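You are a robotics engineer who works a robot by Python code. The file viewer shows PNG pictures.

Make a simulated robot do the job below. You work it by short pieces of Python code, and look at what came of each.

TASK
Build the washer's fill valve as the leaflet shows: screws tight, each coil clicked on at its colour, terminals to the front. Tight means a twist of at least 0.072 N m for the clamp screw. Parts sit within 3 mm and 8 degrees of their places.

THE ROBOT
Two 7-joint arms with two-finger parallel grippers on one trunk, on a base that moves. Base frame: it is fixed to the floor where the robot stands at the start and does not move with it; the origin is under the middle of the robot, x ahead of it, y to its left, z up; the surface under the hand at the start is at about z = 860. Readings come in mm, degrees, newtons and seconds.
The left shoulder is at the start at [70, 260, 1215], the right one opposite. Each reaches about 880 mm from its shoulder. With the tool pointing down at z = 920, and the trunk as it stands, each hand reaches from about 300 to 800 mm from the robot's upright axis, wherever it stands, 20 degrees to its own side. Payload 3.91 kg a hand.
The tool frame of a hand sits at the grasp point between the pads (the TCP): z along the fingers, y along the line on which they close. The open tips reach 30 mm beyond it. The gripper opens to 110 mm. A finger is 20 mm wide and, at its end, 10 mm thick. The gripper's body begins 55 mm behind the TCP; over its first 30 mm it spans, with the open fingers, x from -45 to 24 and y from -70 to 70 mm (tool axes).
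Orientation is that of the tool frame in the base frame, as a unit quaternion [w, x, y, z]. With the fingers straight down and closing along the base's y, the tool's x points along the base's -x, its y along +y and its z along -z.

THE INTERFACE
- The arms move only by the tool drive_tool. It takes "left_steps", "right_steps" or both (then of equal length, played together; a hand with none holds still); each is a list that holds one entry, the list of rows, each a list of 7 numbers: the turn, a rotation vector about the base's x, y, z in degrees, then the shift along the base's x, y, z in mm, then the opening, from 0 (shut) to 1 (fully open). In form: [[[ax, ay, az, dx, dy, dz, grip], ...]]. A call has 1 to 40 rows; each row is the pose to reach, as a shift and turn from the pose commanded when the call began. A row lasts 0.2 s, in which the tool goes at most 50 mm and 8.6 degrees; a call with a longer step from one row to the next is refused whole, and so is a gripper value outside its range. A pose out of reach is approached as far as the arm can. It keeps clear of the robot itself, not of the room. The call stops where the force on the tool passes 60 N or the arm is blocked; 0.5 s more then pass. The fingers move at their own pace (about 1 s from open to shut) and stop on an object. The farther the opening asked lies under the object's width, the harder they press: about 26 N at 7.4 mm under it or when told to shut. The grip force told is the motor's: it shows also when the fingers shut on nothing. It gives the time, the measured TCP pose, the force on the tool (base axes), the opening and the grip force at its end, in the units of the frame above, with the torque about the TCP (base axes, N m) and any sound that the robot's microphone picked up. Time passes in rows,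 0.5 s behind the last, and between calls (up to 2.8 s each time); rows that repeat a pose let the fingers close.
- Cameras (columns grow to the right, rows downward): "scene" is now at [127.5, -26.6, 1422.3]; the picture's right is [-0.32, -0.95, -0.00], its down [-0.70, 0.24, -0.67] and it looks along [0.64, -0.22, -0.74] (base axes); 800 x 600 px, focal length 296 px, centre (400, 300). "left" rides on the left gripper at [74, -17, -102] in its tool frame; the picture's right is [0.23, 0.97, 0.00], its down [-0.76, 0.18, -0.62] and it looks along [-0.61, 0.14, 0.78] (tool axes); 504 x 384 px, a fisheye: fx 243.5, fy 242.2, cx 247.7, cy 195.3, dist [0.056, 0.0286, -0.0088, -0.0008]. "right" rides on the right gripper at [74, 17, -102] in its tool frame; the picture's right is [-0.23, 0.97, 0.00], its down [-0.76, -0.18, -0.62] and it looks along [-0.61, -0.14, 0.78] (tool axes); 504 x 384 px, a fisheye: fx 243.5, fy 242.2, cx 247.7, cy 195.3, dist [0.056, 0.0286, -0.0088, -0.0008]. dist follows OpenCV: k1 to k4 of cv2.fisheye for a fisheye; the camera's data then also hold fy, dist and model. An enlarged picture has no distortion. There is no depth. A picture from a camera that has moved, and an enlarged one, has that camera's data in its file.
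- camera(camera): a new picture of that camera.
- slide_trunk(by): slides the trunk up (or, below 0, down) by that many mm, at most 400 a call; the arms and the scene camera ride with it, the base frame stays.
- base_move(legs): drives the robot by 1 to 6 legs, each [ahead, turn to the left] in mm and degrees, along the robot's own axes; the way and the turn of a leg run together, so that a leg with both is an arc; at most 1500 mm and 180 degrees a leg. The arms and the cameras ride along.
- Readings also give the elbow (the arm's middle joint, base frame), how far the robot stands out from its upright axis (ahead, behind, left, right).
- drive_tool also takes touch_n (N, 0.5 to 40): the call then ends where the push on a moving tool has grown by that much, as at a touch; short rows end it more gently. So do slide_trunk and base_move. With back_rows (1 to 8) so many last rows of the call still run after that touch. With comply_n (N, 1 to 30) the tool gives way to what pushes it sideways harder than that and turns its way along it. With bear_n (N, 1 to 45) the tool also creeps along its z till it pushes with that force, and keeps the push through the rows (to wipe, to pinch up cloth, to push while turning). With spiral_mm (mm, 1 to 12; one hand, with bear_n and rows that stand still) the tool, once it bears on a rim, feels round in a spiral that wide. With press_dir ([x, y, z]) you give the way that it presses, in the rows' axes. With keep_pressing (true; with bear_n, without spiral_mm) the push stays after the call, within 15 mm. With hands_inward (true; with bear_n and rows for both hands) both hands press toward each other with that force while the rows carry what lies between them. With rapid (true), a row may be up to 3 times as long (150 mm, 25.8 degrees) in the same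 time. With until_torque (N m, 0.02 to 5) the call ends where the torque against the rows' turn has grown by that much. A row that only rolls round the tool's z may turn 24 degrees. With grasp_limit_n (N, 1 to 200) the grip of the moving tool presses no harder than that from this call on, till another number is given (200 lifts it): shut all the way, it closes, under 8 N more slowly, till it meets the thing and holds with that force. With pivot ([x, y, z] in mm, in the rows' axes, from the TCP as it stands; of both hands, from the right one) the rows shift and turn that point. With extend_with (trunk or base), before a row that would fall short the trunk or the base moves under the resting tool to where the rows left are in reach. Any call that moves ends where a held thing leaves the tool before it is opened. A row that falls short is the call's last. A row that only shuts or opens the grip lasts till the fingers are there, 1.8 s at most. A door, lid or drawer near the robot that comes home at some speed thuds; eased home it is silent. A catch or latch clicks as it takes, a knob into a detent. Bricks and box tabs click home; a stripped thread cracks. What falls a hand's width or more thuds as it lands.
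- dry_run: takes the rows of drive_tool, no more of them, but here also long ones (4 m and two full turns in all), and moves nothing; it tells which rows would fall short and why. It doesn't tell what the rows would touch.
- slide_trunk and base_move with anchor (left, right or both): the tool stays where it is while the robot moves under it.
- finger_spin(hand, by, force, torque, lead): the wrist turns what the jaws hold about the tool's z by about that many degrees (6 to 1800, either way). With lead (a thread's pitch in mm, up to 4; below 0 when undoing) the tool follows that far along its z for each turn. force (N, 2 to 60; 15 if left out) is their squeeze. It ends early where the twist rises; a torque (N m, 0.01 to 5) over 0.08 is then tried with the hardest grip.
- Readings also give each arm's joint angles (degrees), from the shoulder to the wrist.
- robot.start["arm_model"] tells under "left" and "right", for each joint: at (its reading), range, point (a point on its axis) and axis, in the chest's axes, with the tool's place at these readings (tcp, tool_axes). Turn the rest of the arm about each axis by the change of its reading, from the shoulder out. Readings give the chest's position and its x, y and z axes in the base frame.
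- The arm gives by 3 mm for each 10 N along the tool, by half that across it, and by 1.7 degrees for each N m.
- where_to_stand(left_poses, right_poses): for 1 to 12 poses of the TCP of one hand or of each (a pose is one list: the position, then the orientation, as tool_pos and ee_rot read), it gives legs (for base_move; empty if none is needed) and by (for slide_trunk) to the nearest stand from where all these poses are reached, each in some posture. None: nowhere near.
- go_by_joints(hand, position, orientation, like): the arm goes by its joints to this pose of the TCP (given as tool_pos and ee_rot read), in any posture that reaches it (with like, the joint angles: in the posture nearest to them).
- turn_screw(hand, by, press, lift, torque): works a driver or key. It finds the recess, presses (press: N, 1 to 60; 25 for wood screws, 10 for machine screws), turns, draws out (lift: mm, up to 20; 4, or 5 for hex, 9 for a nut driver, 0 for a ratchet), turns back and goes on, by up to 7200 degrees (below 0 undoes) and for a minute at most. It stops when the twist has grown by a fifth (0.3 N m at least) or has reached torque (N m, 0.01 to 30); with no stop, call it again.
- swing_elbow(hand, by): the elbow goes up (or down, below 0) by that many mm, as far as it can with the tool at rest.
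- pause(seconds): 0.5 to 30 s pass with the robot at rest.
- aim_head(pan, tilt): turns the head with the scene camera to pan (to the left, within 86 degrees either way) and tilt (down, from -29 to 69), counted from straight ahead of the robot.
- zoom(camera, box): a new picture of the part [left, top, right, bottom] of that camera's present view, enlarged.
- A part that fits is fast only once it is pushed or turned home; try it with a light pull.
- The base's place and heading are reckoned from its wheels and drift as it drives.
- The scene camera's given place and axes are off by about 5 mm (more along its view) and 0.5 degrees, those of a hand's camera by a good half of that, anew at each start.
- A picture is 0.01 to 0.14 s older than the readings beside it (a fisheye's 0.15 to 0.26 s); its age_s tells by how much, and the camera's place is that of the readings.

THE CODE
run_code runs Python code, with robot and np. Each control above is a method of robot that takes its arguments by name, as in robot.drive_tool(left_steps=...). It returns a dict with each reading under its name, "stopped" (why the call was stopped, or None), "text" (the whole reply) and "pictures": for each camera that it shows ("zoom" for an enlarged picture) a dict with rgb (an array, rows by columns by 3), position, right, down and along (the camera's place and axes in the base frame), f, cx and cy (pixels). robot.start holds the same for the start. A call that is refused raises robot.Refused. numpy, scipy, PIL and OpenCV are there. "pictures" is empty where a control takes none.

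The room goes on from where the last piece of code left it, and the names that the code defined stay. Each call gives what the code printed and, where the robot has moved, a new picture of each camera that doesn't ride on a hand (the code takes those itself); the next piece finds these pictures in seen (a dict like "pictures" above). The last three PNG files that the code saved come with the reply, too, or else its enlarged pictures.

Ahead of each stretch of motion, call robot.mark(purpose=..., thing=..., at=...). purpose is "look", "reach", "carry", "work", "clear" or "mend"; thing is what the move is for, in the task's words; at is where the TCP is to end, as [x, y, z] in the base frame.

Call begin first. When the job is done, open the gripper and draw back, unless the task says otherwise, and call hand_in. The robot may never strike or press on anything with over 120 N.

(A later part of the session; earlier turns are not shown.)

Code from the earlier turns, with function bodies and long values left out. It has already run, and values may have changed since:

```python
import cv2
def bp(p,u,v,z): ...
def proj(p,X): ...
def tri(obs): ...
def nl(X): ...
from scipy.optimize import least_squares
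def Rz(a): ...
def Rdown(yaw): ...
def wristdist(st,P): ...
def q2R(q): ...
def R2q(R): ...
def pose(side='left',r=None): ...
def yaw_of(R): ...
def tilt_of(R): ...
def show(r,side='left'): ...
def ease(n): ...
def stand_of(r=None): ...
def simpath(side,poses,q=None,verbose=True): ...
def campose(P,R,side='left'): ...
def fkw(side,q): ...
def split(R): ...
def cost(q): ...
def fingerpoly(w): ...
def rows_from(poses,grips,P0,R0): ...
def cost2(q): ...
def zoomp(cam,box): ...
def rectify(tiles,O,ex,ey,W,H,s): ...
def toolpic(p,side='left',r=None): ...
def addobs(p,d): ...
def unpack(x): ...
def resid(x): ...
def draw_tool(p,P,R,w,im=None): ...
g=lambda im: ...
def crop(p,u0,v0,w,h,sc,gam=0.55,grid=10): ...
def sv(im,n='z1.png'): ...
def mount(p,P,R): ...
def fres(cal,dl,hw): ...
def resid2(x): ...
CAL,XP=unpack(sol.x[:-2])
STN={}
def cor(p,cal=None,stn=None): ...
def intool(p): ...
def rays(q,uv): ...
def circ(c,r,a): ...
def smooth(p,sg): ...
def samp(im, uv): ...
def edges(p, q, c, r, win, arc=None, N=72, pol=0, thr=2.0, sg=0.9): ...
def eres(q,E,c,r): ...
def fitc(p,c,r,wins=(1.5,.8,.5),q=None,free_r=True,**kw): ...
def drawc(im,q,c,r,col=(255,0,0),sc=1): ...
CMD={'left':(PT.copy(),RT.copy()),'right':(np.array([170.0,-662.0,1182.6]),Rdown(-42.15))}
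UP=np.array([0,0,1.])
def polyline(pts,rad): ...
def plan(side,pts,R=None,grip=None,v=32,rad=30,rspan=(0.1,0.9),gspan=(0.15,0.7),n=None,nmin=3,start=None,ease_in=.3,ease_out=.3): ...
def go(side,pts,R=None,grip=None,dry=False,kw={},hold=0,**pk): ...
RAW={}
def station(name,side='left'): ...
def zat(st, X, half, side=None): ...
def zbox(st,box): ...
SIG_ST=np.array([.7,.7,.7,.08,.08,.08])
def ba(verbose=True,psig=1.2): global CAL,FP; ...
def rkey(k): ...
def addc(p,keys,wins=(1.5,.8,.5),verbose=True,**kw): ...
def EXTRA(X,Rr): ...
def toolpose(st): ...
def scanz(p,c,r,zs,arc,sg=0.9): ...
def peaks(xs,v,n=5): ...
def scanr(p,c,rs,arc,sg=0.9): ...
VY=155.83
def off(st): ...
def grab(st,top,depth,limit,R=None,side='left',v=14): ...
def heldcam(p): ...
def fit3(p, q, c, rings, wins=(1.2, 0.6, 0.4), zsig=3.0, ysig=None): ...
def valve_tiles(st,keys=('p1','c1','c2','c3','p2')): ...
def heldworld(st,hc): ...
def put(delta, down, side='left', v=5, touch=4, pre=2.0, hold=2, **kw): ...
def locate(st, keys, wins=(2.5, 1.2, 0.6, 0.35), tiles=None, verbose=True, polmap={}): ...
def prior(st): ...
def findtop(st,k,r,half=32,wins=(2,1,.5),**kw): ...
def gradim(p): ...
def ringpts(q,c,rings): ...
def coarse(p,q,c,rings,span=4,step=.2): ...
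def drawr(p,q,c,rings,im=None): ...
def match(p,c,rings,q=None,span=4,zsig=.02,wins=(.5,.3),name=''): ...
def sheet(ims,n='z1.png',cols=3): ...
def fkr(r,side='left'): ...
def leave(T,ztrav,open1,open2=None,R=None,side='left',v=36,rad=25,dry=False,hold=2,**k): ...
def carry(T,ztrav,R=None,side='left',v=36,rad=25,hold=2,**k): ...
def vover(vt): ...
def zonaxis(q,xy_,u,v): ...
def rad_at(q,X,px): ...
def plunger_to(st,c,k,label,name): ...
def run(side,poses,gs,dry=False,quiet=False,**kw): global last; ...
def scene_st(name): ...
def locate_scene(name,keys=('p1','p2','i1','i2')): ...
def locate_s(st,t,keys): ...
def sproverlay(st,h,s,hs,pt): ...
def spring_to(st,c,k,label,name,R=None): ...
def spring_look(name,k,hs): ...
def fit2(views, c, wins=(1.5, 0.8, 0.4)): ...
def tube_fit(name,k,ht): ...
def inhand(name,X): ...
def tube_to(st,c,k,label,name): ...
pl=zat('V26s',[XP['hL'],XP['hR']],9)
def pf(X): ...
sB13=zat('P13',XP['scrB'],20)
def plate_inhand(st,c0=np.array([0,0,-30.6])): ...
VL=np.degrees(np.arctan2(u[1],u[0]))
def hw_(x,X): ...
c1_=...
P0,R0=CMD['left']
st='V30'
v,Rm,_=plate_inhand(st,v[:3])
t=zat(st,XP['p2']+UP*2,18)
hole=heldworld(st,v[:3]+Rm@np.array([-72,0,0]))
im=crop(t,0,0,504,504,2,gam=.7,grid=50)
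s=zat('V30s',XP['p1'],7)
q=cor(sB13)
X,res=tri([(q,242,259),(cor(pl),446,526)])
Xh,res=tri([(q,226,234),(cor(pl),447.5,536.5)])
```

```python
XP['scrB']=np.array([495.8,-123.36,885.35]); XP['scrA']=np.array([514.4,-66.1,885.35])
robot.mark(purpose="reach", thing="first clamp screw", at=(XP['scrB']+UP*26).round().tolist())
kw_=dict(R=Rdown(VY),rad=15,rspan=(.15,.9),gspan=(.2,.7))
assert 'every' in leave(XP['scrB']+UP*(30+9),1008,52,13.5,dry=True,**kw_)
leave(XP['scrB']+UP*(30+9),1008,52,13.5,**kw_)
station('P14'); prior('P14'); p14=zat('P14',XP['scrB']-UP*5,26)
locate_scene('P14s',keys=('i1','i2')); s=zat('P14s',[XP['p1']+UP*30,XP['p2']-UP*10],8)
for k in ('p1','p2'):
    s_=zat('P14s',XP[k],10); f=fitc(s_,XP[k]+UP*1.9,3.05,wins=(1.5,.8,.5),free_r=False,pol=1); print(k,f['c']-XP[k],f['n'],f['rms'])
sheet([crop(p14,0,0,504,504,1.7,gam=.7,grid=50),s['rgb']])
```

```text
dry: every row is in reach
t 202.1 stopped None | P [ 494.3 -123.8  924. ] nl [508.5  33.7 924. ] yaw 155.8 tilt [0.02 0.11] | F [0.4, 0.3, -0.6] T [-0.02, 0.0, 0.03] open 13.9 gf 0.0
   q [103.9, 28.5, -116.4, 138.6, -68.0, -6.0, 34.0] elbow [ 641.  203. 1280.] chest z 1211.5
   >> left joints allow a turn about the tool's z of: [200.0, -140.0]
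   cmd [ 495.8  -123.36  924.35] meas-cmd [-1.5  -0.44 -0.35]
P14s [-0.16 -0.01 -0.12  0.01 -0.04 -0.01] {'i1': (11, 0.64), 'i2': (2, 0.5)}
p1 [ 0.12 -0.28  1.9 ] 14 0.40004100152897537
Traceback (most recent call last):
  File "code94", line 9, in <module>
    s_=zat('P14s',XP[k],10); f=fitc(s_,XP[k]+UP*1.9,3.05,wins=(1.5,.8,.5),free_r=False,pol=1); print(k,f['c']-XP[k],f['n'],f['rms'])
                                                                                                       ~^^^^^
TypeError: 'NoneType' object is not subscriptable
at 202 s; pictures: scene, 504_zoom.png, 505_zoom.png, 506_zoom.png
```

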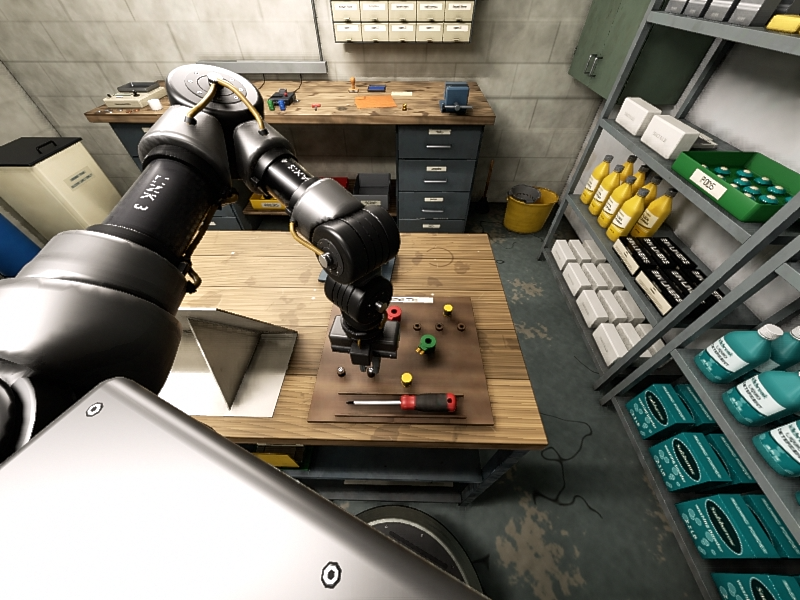

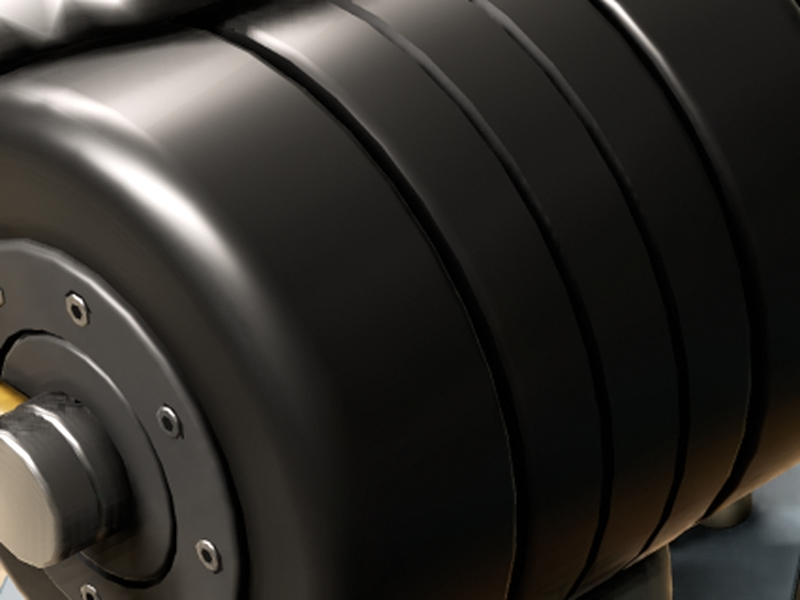

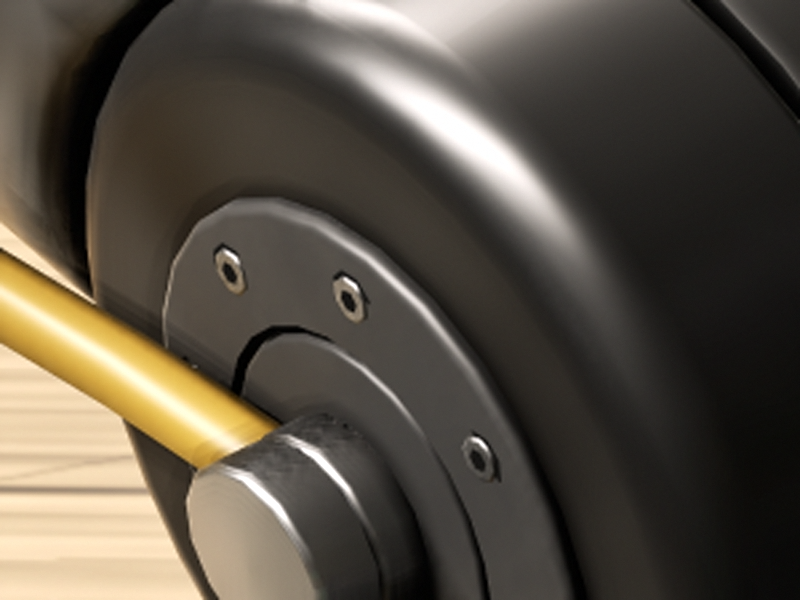

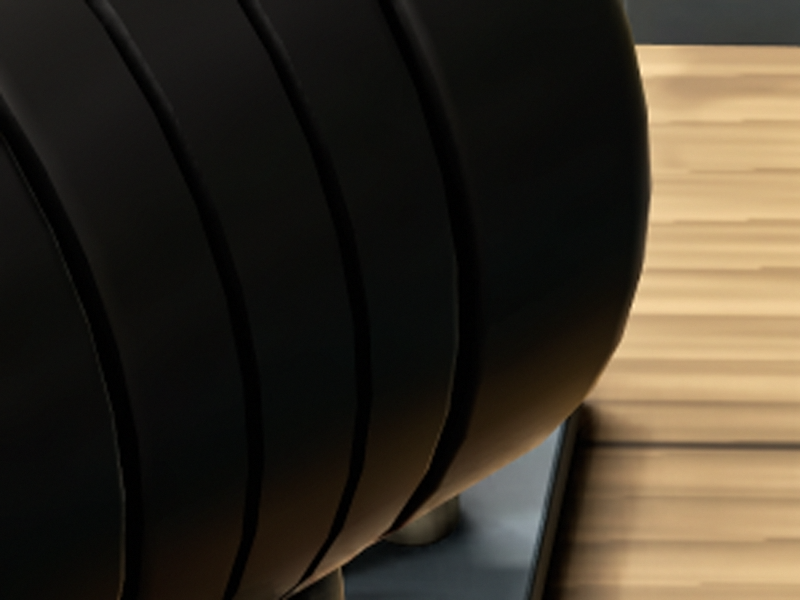

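```python
q=cor(p14)
f=fitc(sB13,XP['scrB'],3.6,wins=(.4,.25),pol=-1); print('top ring (P13)',f['c'],f['r'],f['n'],f['rms'])
f=fitc(sB13,XP['scrB']-UP*4.45,8.3,wins=(.6,.3)); print('holder (P13)',f['c'],f['r'],f['n'],f['rms'])
c=coarse(p14,q,XP['scrB'],[(0,3.6,{}),(0,2.8,{}),(-4.45,8.2,{})],span=3); print(c)
f=fitc(p14,c,3.6,wins=(.4,.25),pol=-1); print('top ring',f['c'],f['r'],f['n'],f['rms']); ctop=f['c']
f=fitc(p14,c-UP*4.45,8.3,wins=(.6,.3)); print('holder',f['c'],f['r'],f['n'],f['rms'])
rs=np.arange(2,6,.03); print([peaks(rs,scanr(p14,ctop-UP*2,rs,(s_,10)),5) for s_ in (90,-90)])
s_=zat('P14s',XP['scrB']+UP*3,9)
sheet([crop(p14,0,0,504,504,1.7,gam=.7,grid=50),s_['rgb']])
```

```text
top ring (P13) [ 495.76 -123.44  885.35] 3.6322608440243895 72 0.156640113346868
holder (P13) [ 495.59 -123.2   880.9 ] 8.008584232546095 68 0.2335018027563914
[ 495.4  -123.56  885.35]
top ring [ 495.26 -123.35  885.35] 3.6015006420873314 22 0.4059078286412509
holder [ 495.23 -123.66  880.9 ] 8.00651171972046 55 0.26260060297352134
[[(2.39, 89.7), (3.26, 180.5), (3.35, 163.4), (4.28, -238.1), (5.63, 174.4)], [(2.66, 84.3), (2.75, 87.0), (3.17, -93.5), (3.26, -83.5), (4.82, -265.7)]]
at 202 s; pictures: z1.png
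```

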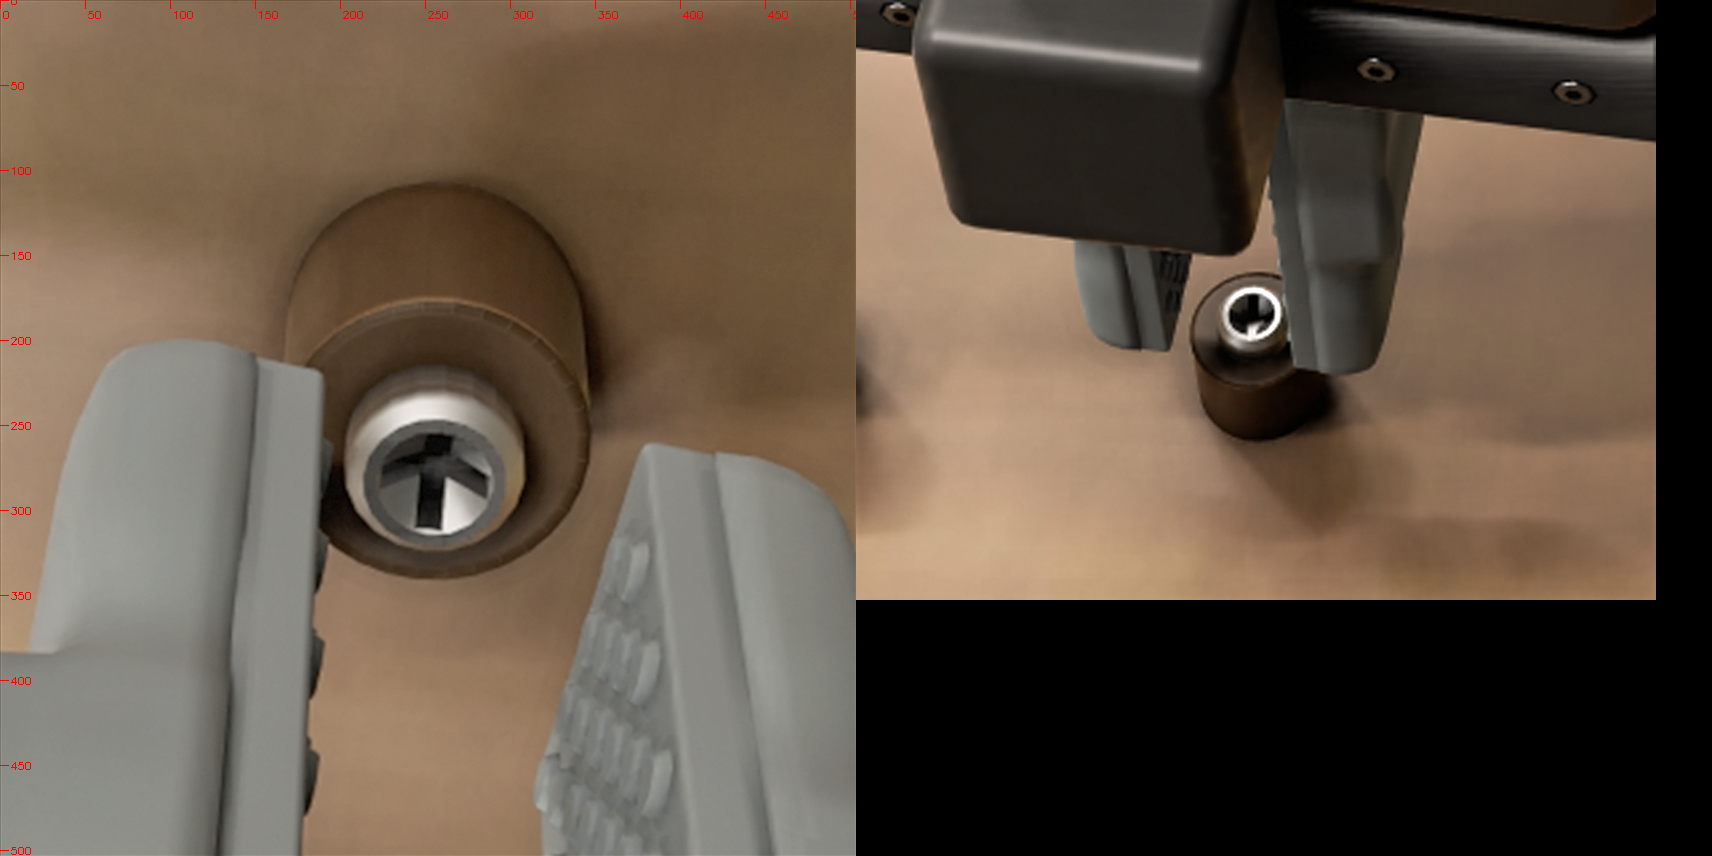

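```python
SCR=[(0,3.62,{}),(-4.45,8.0,dict(arc=(-40,110))),(-17.15,7.95,dict(arc=(0,70)))]
c,im=match(p14,np.array([495.2,-123.63,885.35]),SCR,span=.6,zsig=.5,name='scrB')
grab('P14',c,4.15,20,v=8)
station('G14'); prior('G14'); g=zat('G14',CMD['left'][0]-UP*30,26)
sheet([im,crop(g,0,0,504,504,1.7,gam=.7,grid=50)])
```

```text
scrB [ 495.59 -123.7   885.99] d [ 0.39 -0.07  0.64] {'n': 134, 'ok': 86, 'rms': 0.7}
t 204.0 stopped None | P [ 495.2 -123.1  912.6] nl [509.1  34.6 912.6] yaw 155.8 tilt [-0.11  0.02] | F [-0.9, 1.5, 8.3] T [-0.02, 0.04, 0.02] open 8.2 gf 18.9
   q [102.1, 28.7, -116.9, 137.7, -67.9, -7.8, 32.9] elbow [ 643.  204. 1272.] chest z 1211.5
   >> left joints allow a turn about the tool's z of: [200.0, -140.0]
   cmd [ 496.39 -123.32  911.86] meas-cmd [-1.19  0.22  0.74]
at 204 s; pictures: scene, z1.png
```

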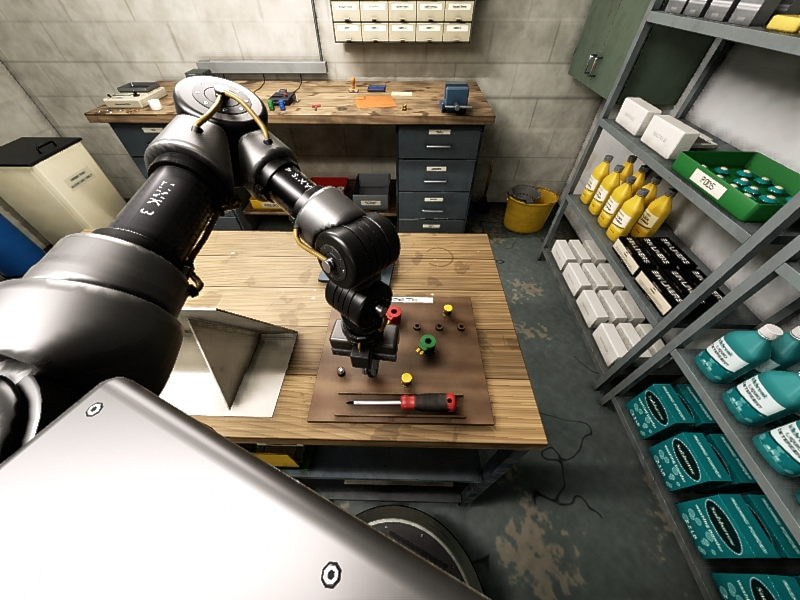

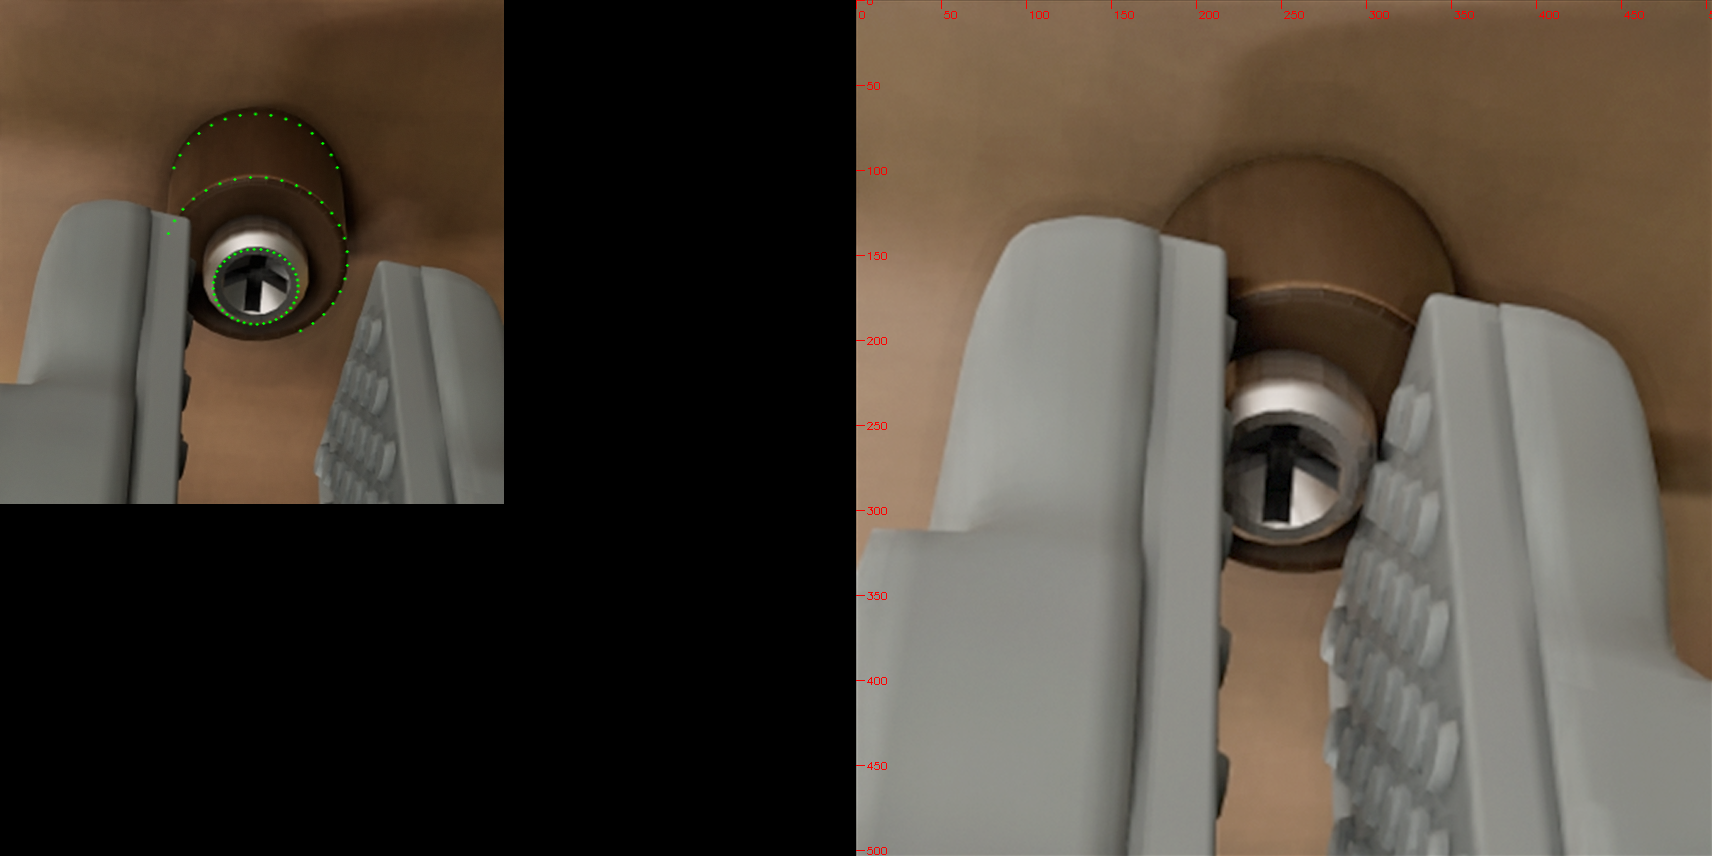

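```python
robot.mark(purpose="carry", thing="first clamp screw into the right post", at=(XP['p2']+UP*37).round().tolist())
OFFV=np.array([-.9,-.2,.6])
T=np.r_[XP['p2'][:2],968]-OFFV
assert 'every' in carry(T,1000,rad=18,dry=True)
carry(T,1000,rad=18)
st='V31'; station(st); prior(st); h=zat(st,CMD['left'][0]-UP*36,28)
locate_scene('V31s',keys=('i1','i2')); s=zat('V31s',XP['p2']+UP*12,8)
sheet([crop(h,0,0,504,504,1.7,gam=.7,grid=50),crop(s,0,0,800,600,1.2,gam=.9,grid=50)]); sv(cv2.resize(RAW[st]['rgb'],None,fx=2,fy=2),'z2.png')
```

```text
dry: every row is in reach
t 208.3 stopped None | P [ 810.9 -237.5  967.3] nl [844.7  22.5 967.3] yaw 155.8 tilt [0.02 0.11] | F [0.8, 0.4, 0.3] T [0.0, 0.04, -0.05] open 8.1 gf 19.3
   q [103.4, 18.7, -130.8, 50.8, -68.6, 32.3, -38.4] elbow [ 632.  145. 1280.] chest z 1213.0
   >> left joints allow a turn about the tool's z of: [140.0, -220.0]
   cmd [ 811.29 -238.38  967.4 ] meas-cmd [-0.39  0.88 -0.1 ]
V31s [-0.31  0.14  0.29 -0.01 -0.   -0.04] {'i1': (70, 0.96), 'i2': (70, 0.96)}
at 208 s; pictures: scene, z1.png, z2.png
```

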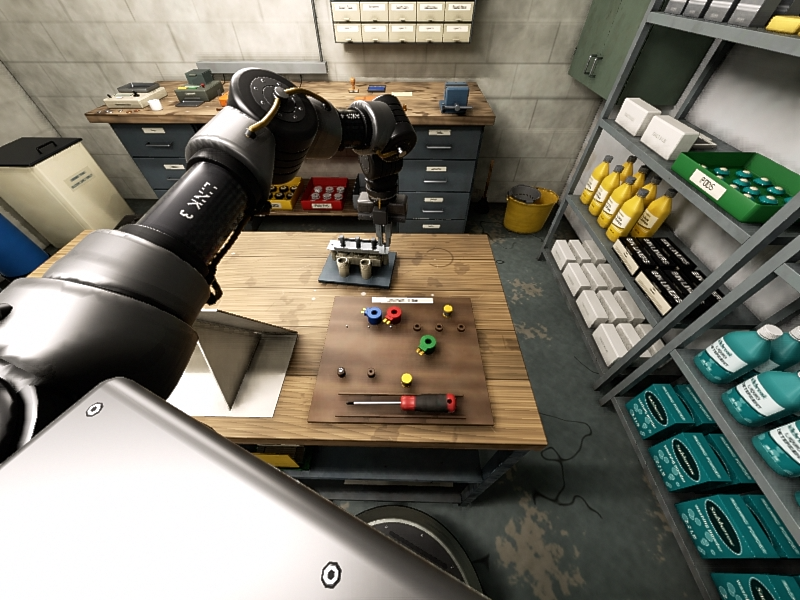

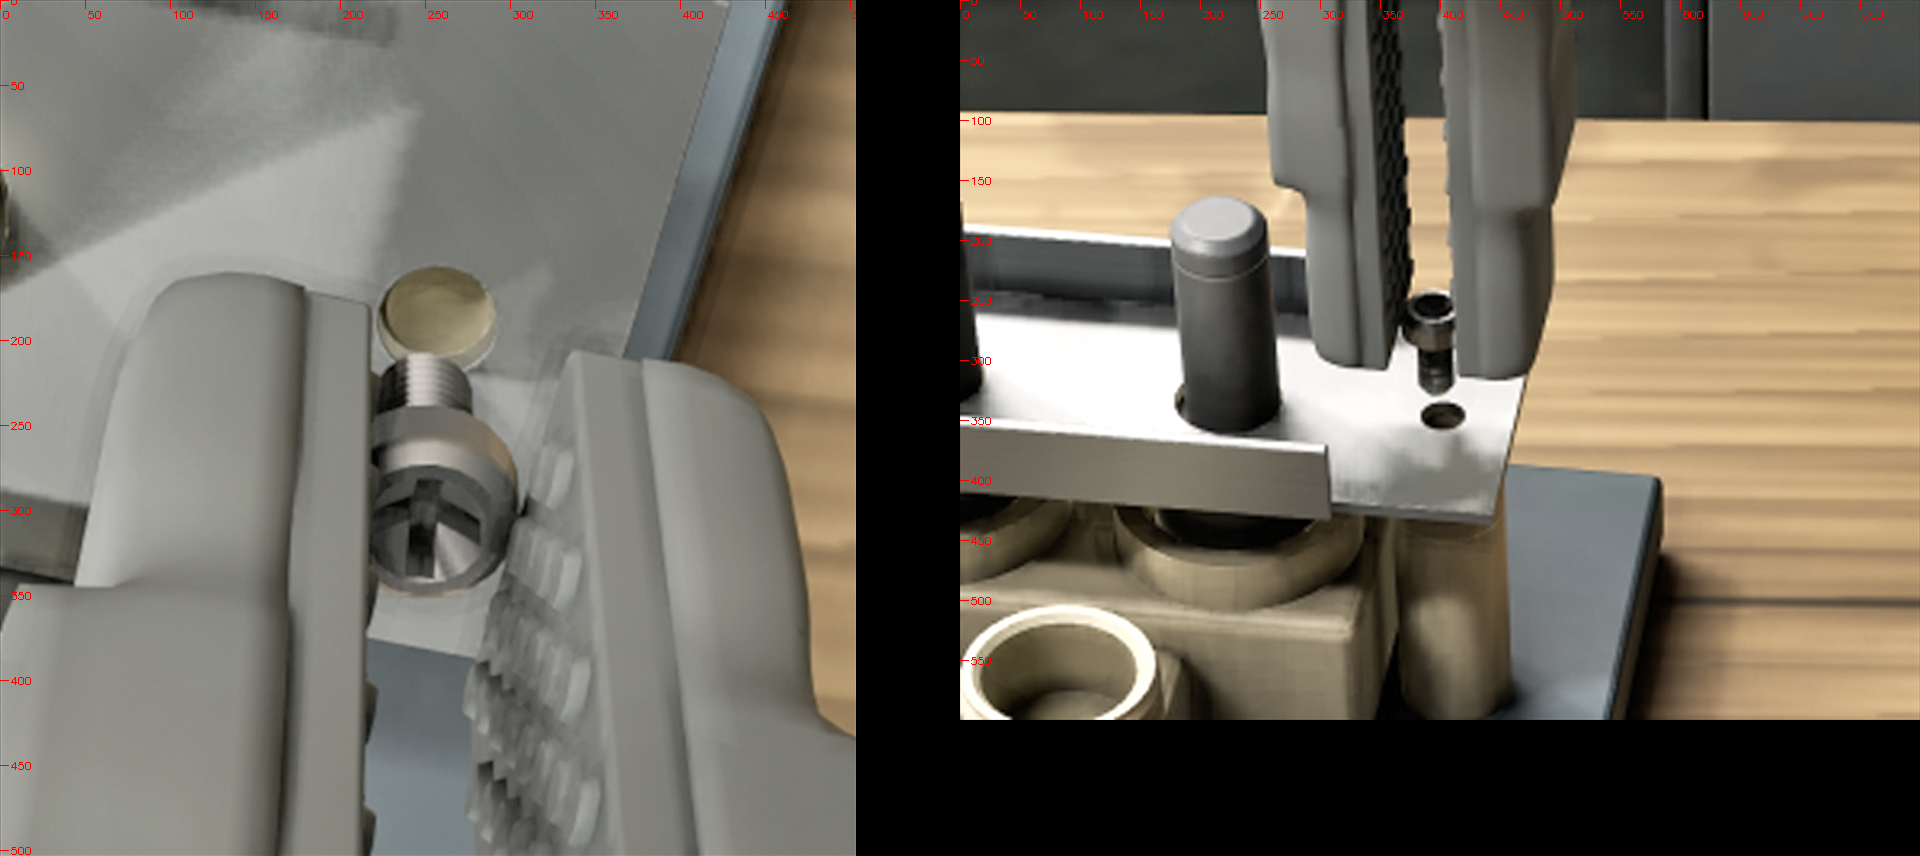

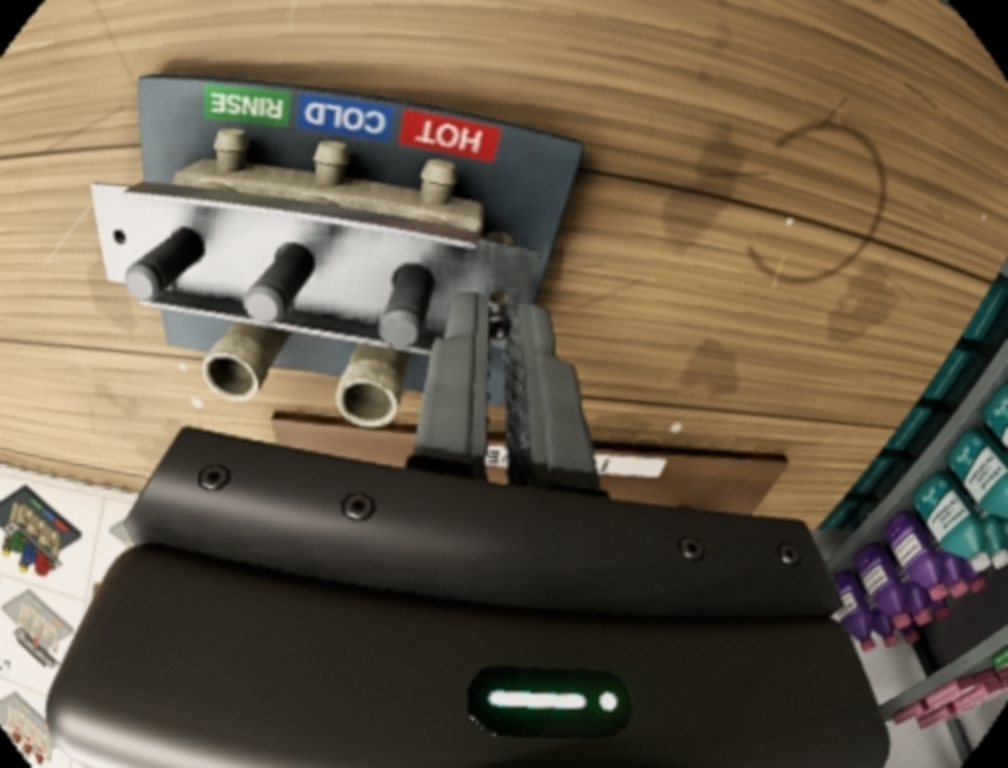

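```python
PZ=922.25
def anchor(p,X,uv_c):
    # shift the station so that X projects where it was measured (c measured at the same z)
    st=p['st']; q=cor(p); M=np.stack([q['right'],q['down'],q['along']],1); STN[st][:3]+=M.T@(X-uv_c)
def screw_meas(st,k,h,s,guess_h=None):
    X=np.r_[XP[k][:2],PZ]
    ch,_=match(h,X,[(0,3.07,dict(arc=(0,115)))],span=2.5,name='hole hand'); anchor(h,X,ch)
    cs_,_=match(s,X,[(0,3.05,{})],span=1.5,name='hole scene'); anchor(s,X,cs_)
    top0=heldworld(st,np.array([0,.2,-26.5]))
    c1_,_=match(h,top0,[(0,3.62,dict(arc=(30,130))),(0,3.62,dict(arc=(180,40)))],span=2,name='top hand')
    top,info=fit2([(h,[(0,3.62,dict(arc=(30,130))),(0,3.62,dict(arc=(180,40)))]),(s,[(0,3.62,dict(arc=(180,70))),(0,3.62,dict(arc=(0,70),pol=-1))])],c1_,wins=(1,.6,.35))
    print('top-hole',top-X,info,'in hand',inhand(st,top))
    im=cv2.resize(h['rgb'],None,fx=1.6,fy=1.6); im2=cv2.resize(s['rgb'],None,fx=3,fy=3,interpolation=cv2.INTER_CUBIC)
    for I,p,sc in ((im,h,1.6),(im2,s,3)):
        drawc(I,cor(p),X,3.07,(255,0,0),sc); drawc(I,cor(p),top,3.62,(0,255,0),sc); drawc(I,cor(p),top-UP*13.4,2.45,(0,255,255),sc)
    u,v_=(proj(cor(s),X+UP*10)[0]*3).astype(int); sheet([im,im2[v_-400:v_+400,u-400:u+400]])
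    return top-X
e=screw_meas(st,'p2',h,s)
```

```text
hole hand [ 812.59 -239.05  922.25] d [ 2.2  -0.48  0.  ] {'n': 44, 'ok': 37, 'rms': 0.53}
hole scene [ 811.22 -238.64  922.25] d [ 0.83 -0.07  0.  ] {'n': 72, 'ok': 72, 'rms': 0.18}
top hand [ 809.37 -237.79  941.  ] d [ 0.65 -0.15 -0.  ] {'n': 55, 'ok': 36, 'rms': 0.69}
top-hole [-0.69  0.71 19.34] [(37, 0.5), (16, 1.0), (14, 0.26), (26, 0.35)] in hand [ -0.99   0.   -25.9 ]
at 208 s; pictures: z1.png
```

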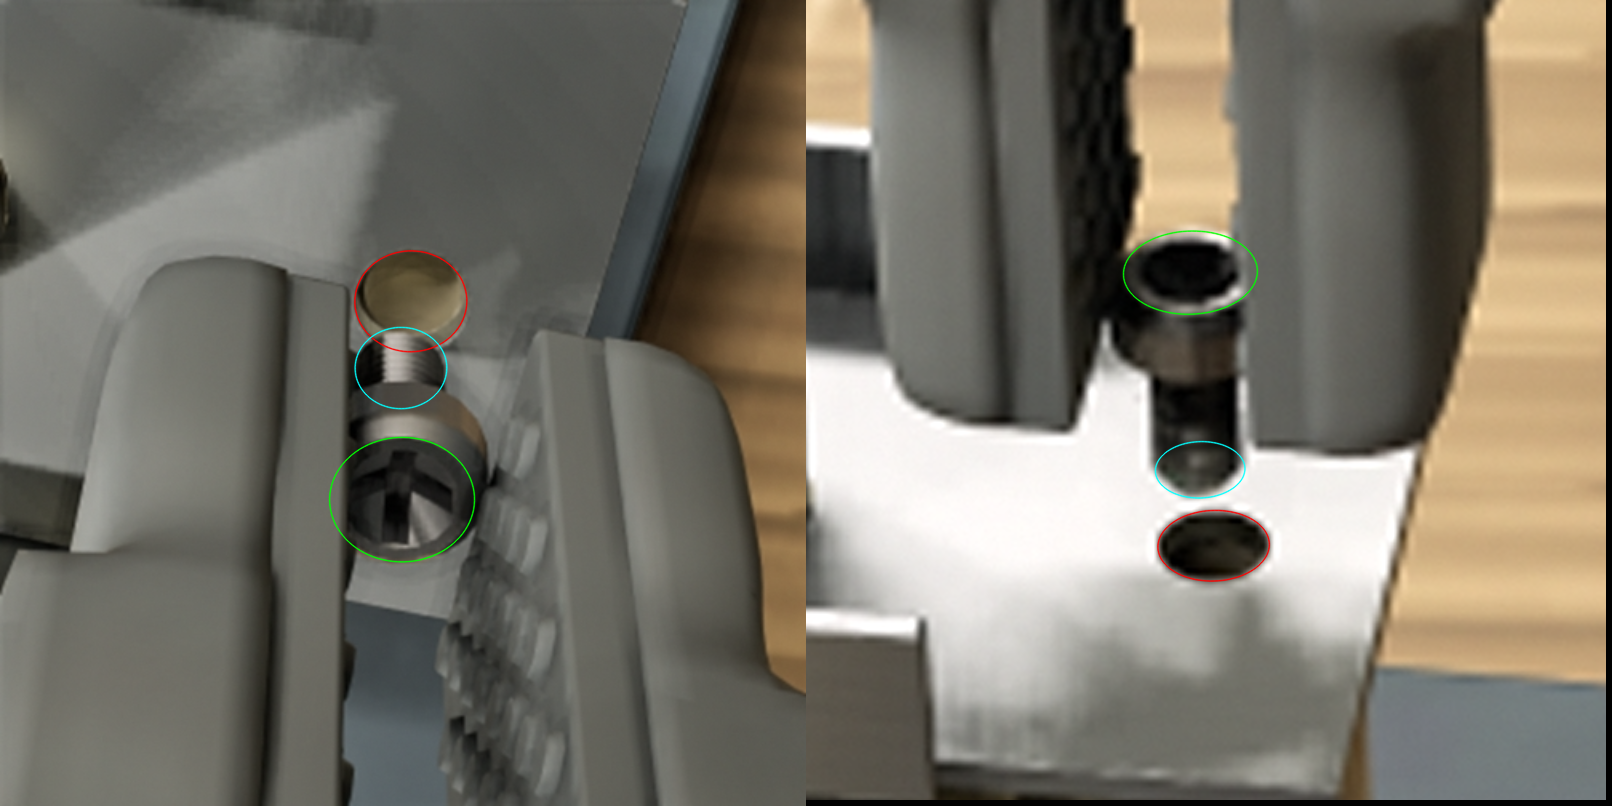

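```python
put([.5,-.6],12.5,v=2.0,pre=2.5,touch=3)
st='V32'; station(st); prior(st); h=zat(st,CMD['left'][0]-UP*32,28)
locate_scene('V32s',keys=('i1','i2')); s=zat('V32s',XP['p2']+UP*12,8)
sheet([crop(h,0,0,504,504,1.7,gam=.7,grid=50),crop(s,0,0,800,600,1.2,gam=.9,grid=50)])
```

```text
t 210.7 stopped stopped in row 9 (left hand): the force on the tool changed by as much as was asked; the commanded pose now lies on the row's line, as far along as the tool got | P [ 811.1 -237.6  957.2] nl [844.9  22.5 957.2] yaw 155.8 tilt [0.02 0.11] | F [0.2, 2.0, 0.3] T [0.02, 0.03, 0.02] open 8.1 gf 19.4
   q [102.1, 18.5, -130.8, 50.1, -67.8, 31.9, -38.3] elbow [ 636.  142. 1274.] chest z 1213.0
   >> left joints allow a turn about the tool's z of: [140.0, -220.0] / stopped in row 9 (left hand): the force on the tool changed by as much as was asked; the commanded pose now lies on the row's line, as far along as the tool got
   cmd [ 811.79 -238.98  957.2 ] meas-cmd [-0.69  1.38  0.  ]
V32s [-0.31  0.17  0.17 -0.01 -0.01 -0.03] {'i1': (69, 0.96), 'i2': (70, 0.97)}
at 211 s; pictures: scene, z1.png
```

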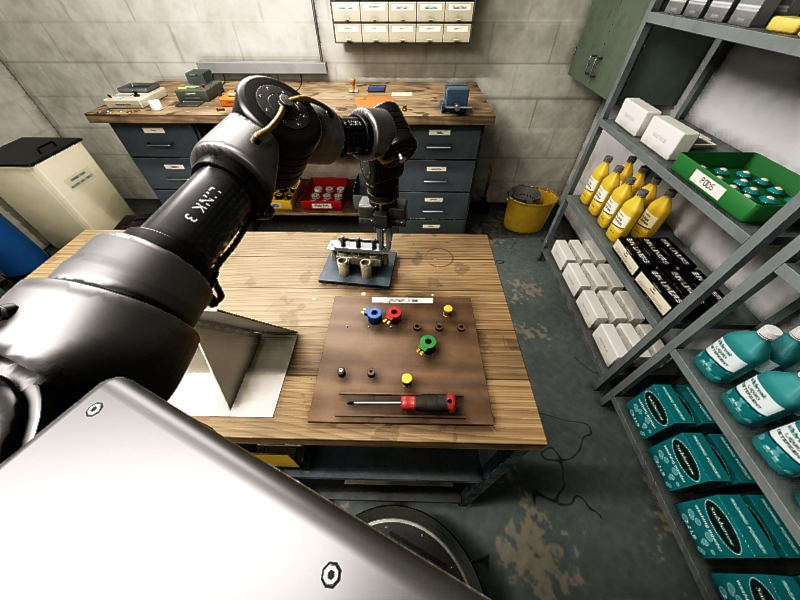

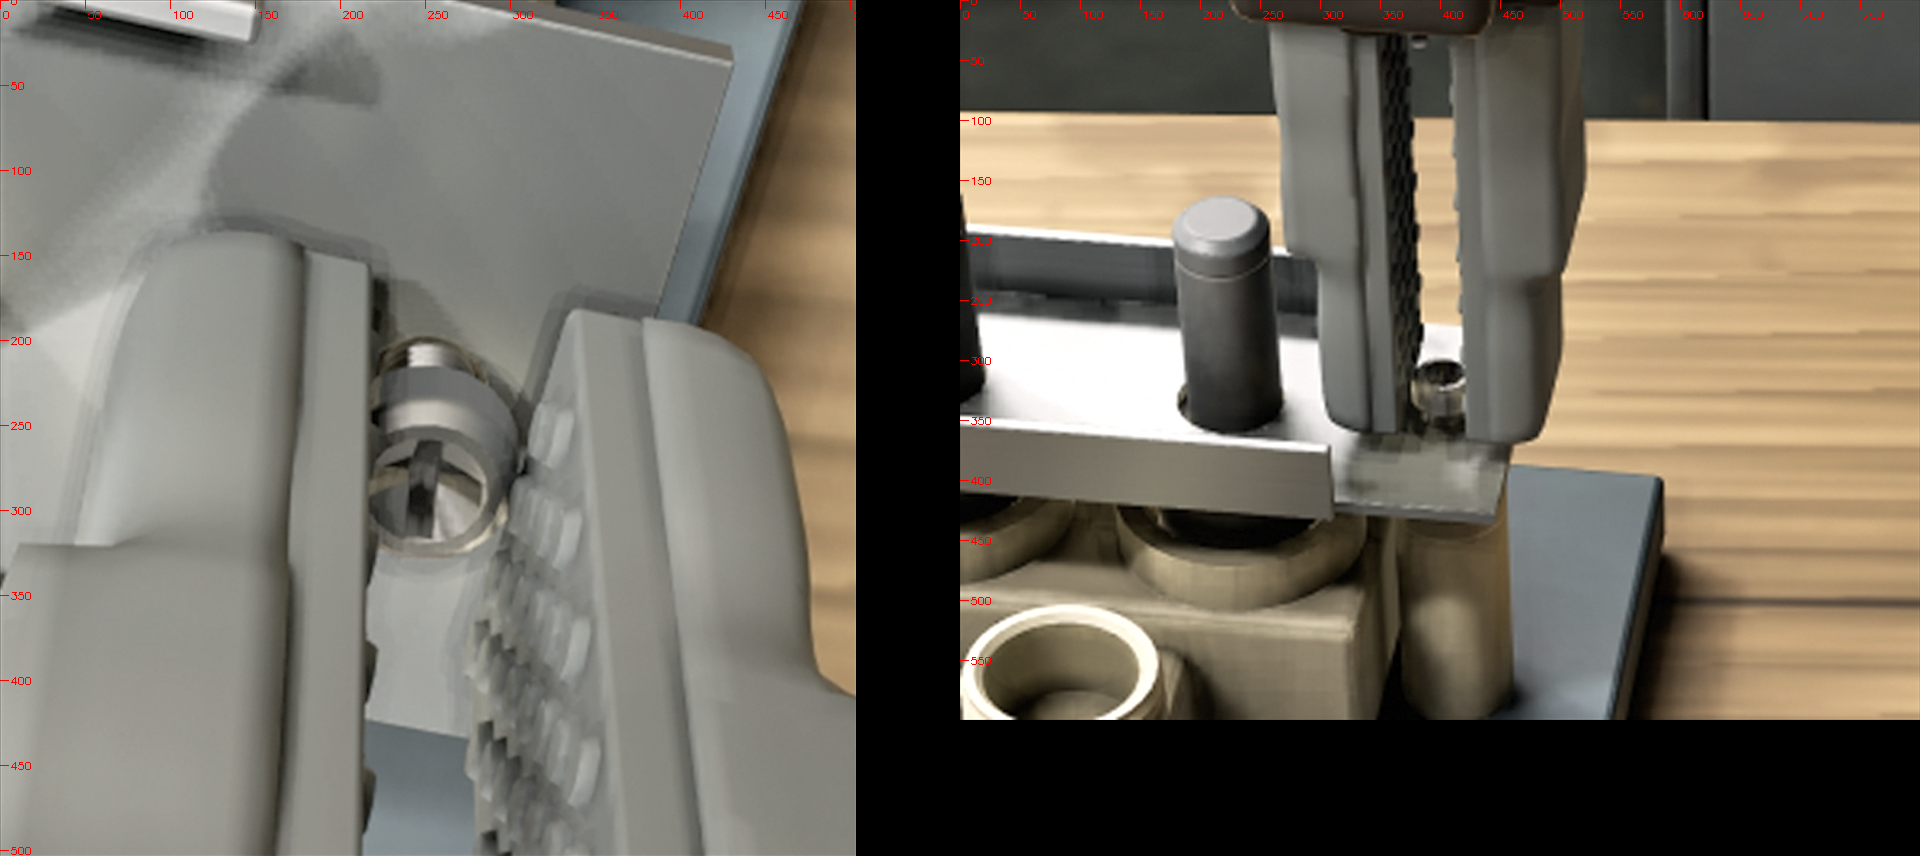

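```python
TUBT={k:np.r_[XP[k][:2],951.5] for k in ('c1','c2','c3')}
def locate2(st,items,wins=(2.5,1.2,.6,.35),verbose=True):
    # items: list of (X, r, kwargs); pose of a hand station
    tl=[zat(st,X,26) for X,r_,kw in items]
    for w in wins:
        L=[(t,edges(t,cor(t),X,r_,w,**kw),X,r_) for t,(X,r_,kw) in zip(tl,items)]
        f=lambda x:np.r_[np.concatenate([eres(cor(p,stn={st:x}),E,c,r_) for p,E,c,r_ in L if len(E)]),x/SIG_ST*.8]
        STN[st]=least_squares(f,STN[st],loss='cauchy',f_scale=max(.6,2*w)).x
    if verbose: print(st,STN[st],'off',off(st),[(len(E),float(np.median(abs(eres(cor(p),E,c,r_))).round(2))) for p,E,c,r_ in L if len(E)])
    return [drawc(p['rgb'].copy(),cor(p),c,r_,(0,255,0)) for p,E,c,r_ in L]
ims=locate2(st,[(XP['i1'],12.75,dict(pol=-1)),(XP['i2'],12.75,dict(pol=-1))]+[(TUBT[k],6.63,dict(arc=(180,80))) for k in TUBT]+[(np.r_[XP['p1'][:2],PZ],3.07,dict(pol=1))])
top0=heldworld(st,np.array([-.9,0.1,-26]))
top,info=fit2([(h,[(0,3.62,dict(arc=(-10,60))),(0,3.62,dict(arc=(180,50)))]),(s,[(0,3.62,dict(arc=(180,70))),(0,3.62,dict(arc=(0,70),pol=-1))])],top0,wins=(1,.6,.35))
print(top-np.r_[XP['p2'][:2],PZ],info,inhand(st,top),toolpose(st)[0]-XP['p2'])
sheet(ims)
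```

```text
V32 [-1.77 -0.2   1.2   0.06  0.37 -0.16] off [-0.99  0.97 -0.45] [(60, 1.46), (71, 0.22), (21, 2.16), (32, 0.7), (31, 2.19), (72, 0.16)]
[1.34 0.3  8.68] [(21, 0.22), (19, 0.84), (8, 0.64), (14, 0.25)] [ -0.97  -0.09 -25.82] [ 0.41  0.57 36.41]
at 211 s; pictures: z1.png
```

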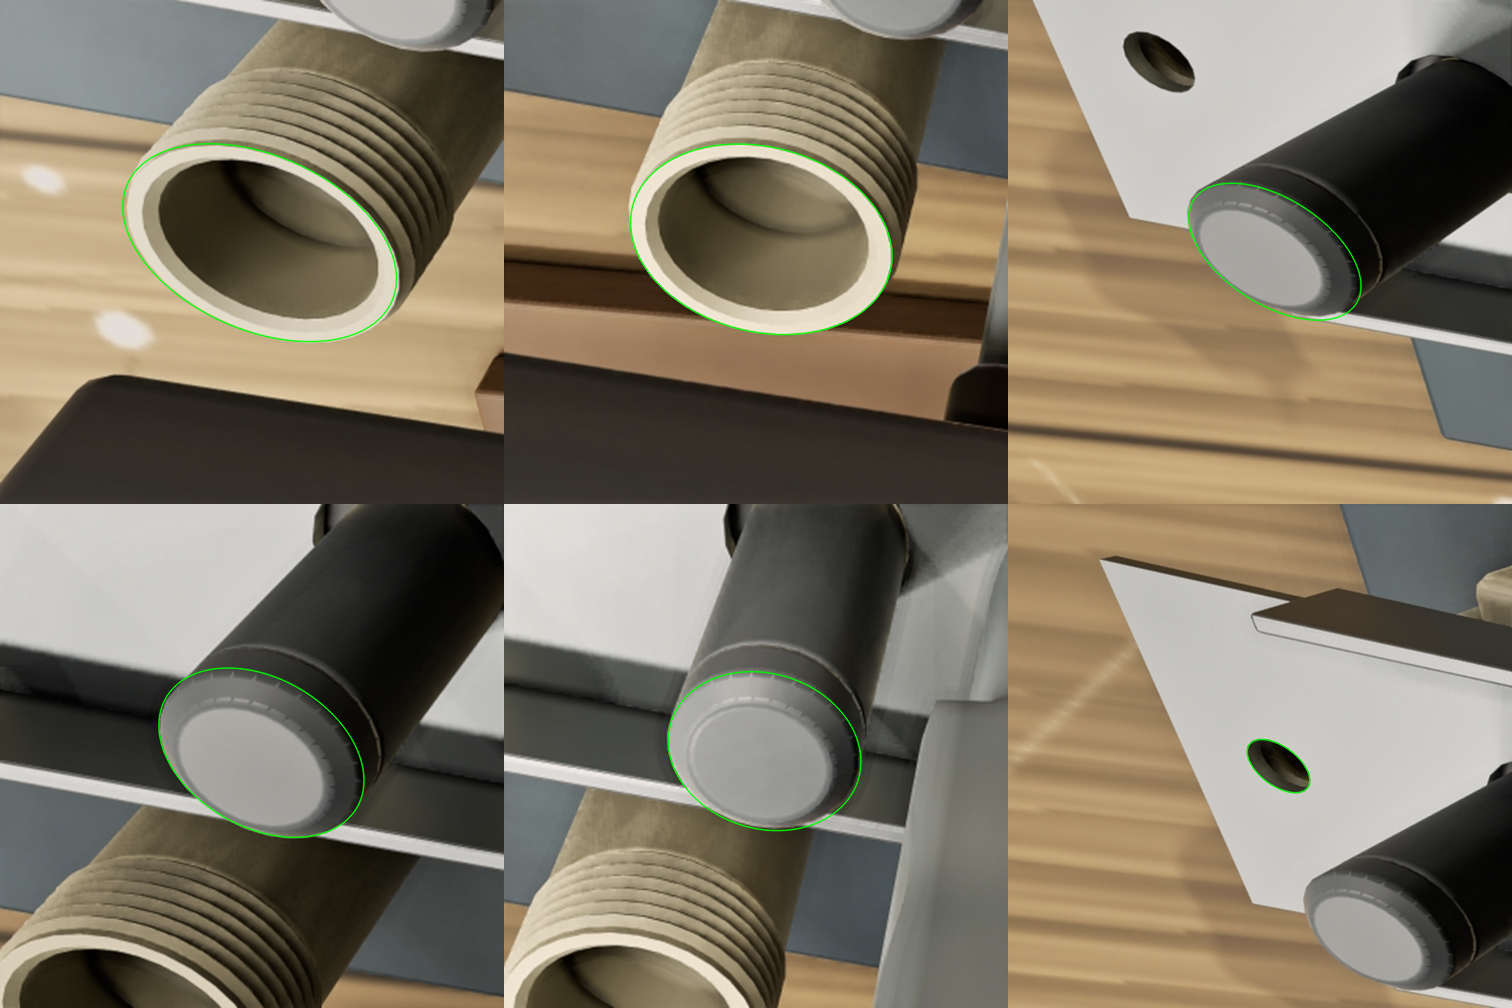

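```python
robot.mark(purpose="work", thing="first clamp screw: turn it in", at=(XP['p2']+UP*33).round().tolist())
P0,R0=CMD['left']; ax=P0+Rz(VY)@np.array([-.97,0,0])
n=16; poses=[]
for si in ease(n):
    Rr=Rz(-100*si); poses.append((ax+Rr@(P0-ax)-UP*1.3*min(1,si*2),Rr@R0))
run('left',poses,[0]*n,until_torque=.06)
def headshot(st,k,note=''):
    station(st); prior(st); h=zat(st,CMD['left'][0]-UP*30,26)
    scene_st(st+'s'); s=zat(st+'s',XP[k]+UP*12,9)
    sheet([crop(h,0,0,504,504,1.5,gam=.7,grid=50),crop(s,0,0,800,600,1.2,gam=.9,grid=50)]); return h,s
h,s=headshot('W1','p2')
```

```text
t 214.1 stopped None | P [ 811.9 -237.6  955.1] nl [845.6  22.7 955.1] yaw 55.8 tilt [-0.21  0.15] | F [-1.5, 0.9, 2.0] T [-0.02, 0.03, -0.02] open 8.1 gf 19.3
   q [102.3, 18.2, -132.5, 50.1, -66.3, 33.5, -137.6] elbow [ 635.  142. 1273.] chest z 1215.8
   >> left joints allow a turn about the tool's z of: [40.0, -320.0]
   cmd [ 813.22 -238.57  955.9 ] meas-cmd [-1.32  0.97 -0.8 ]
at 214 s; pictures: scene, z1.png
```

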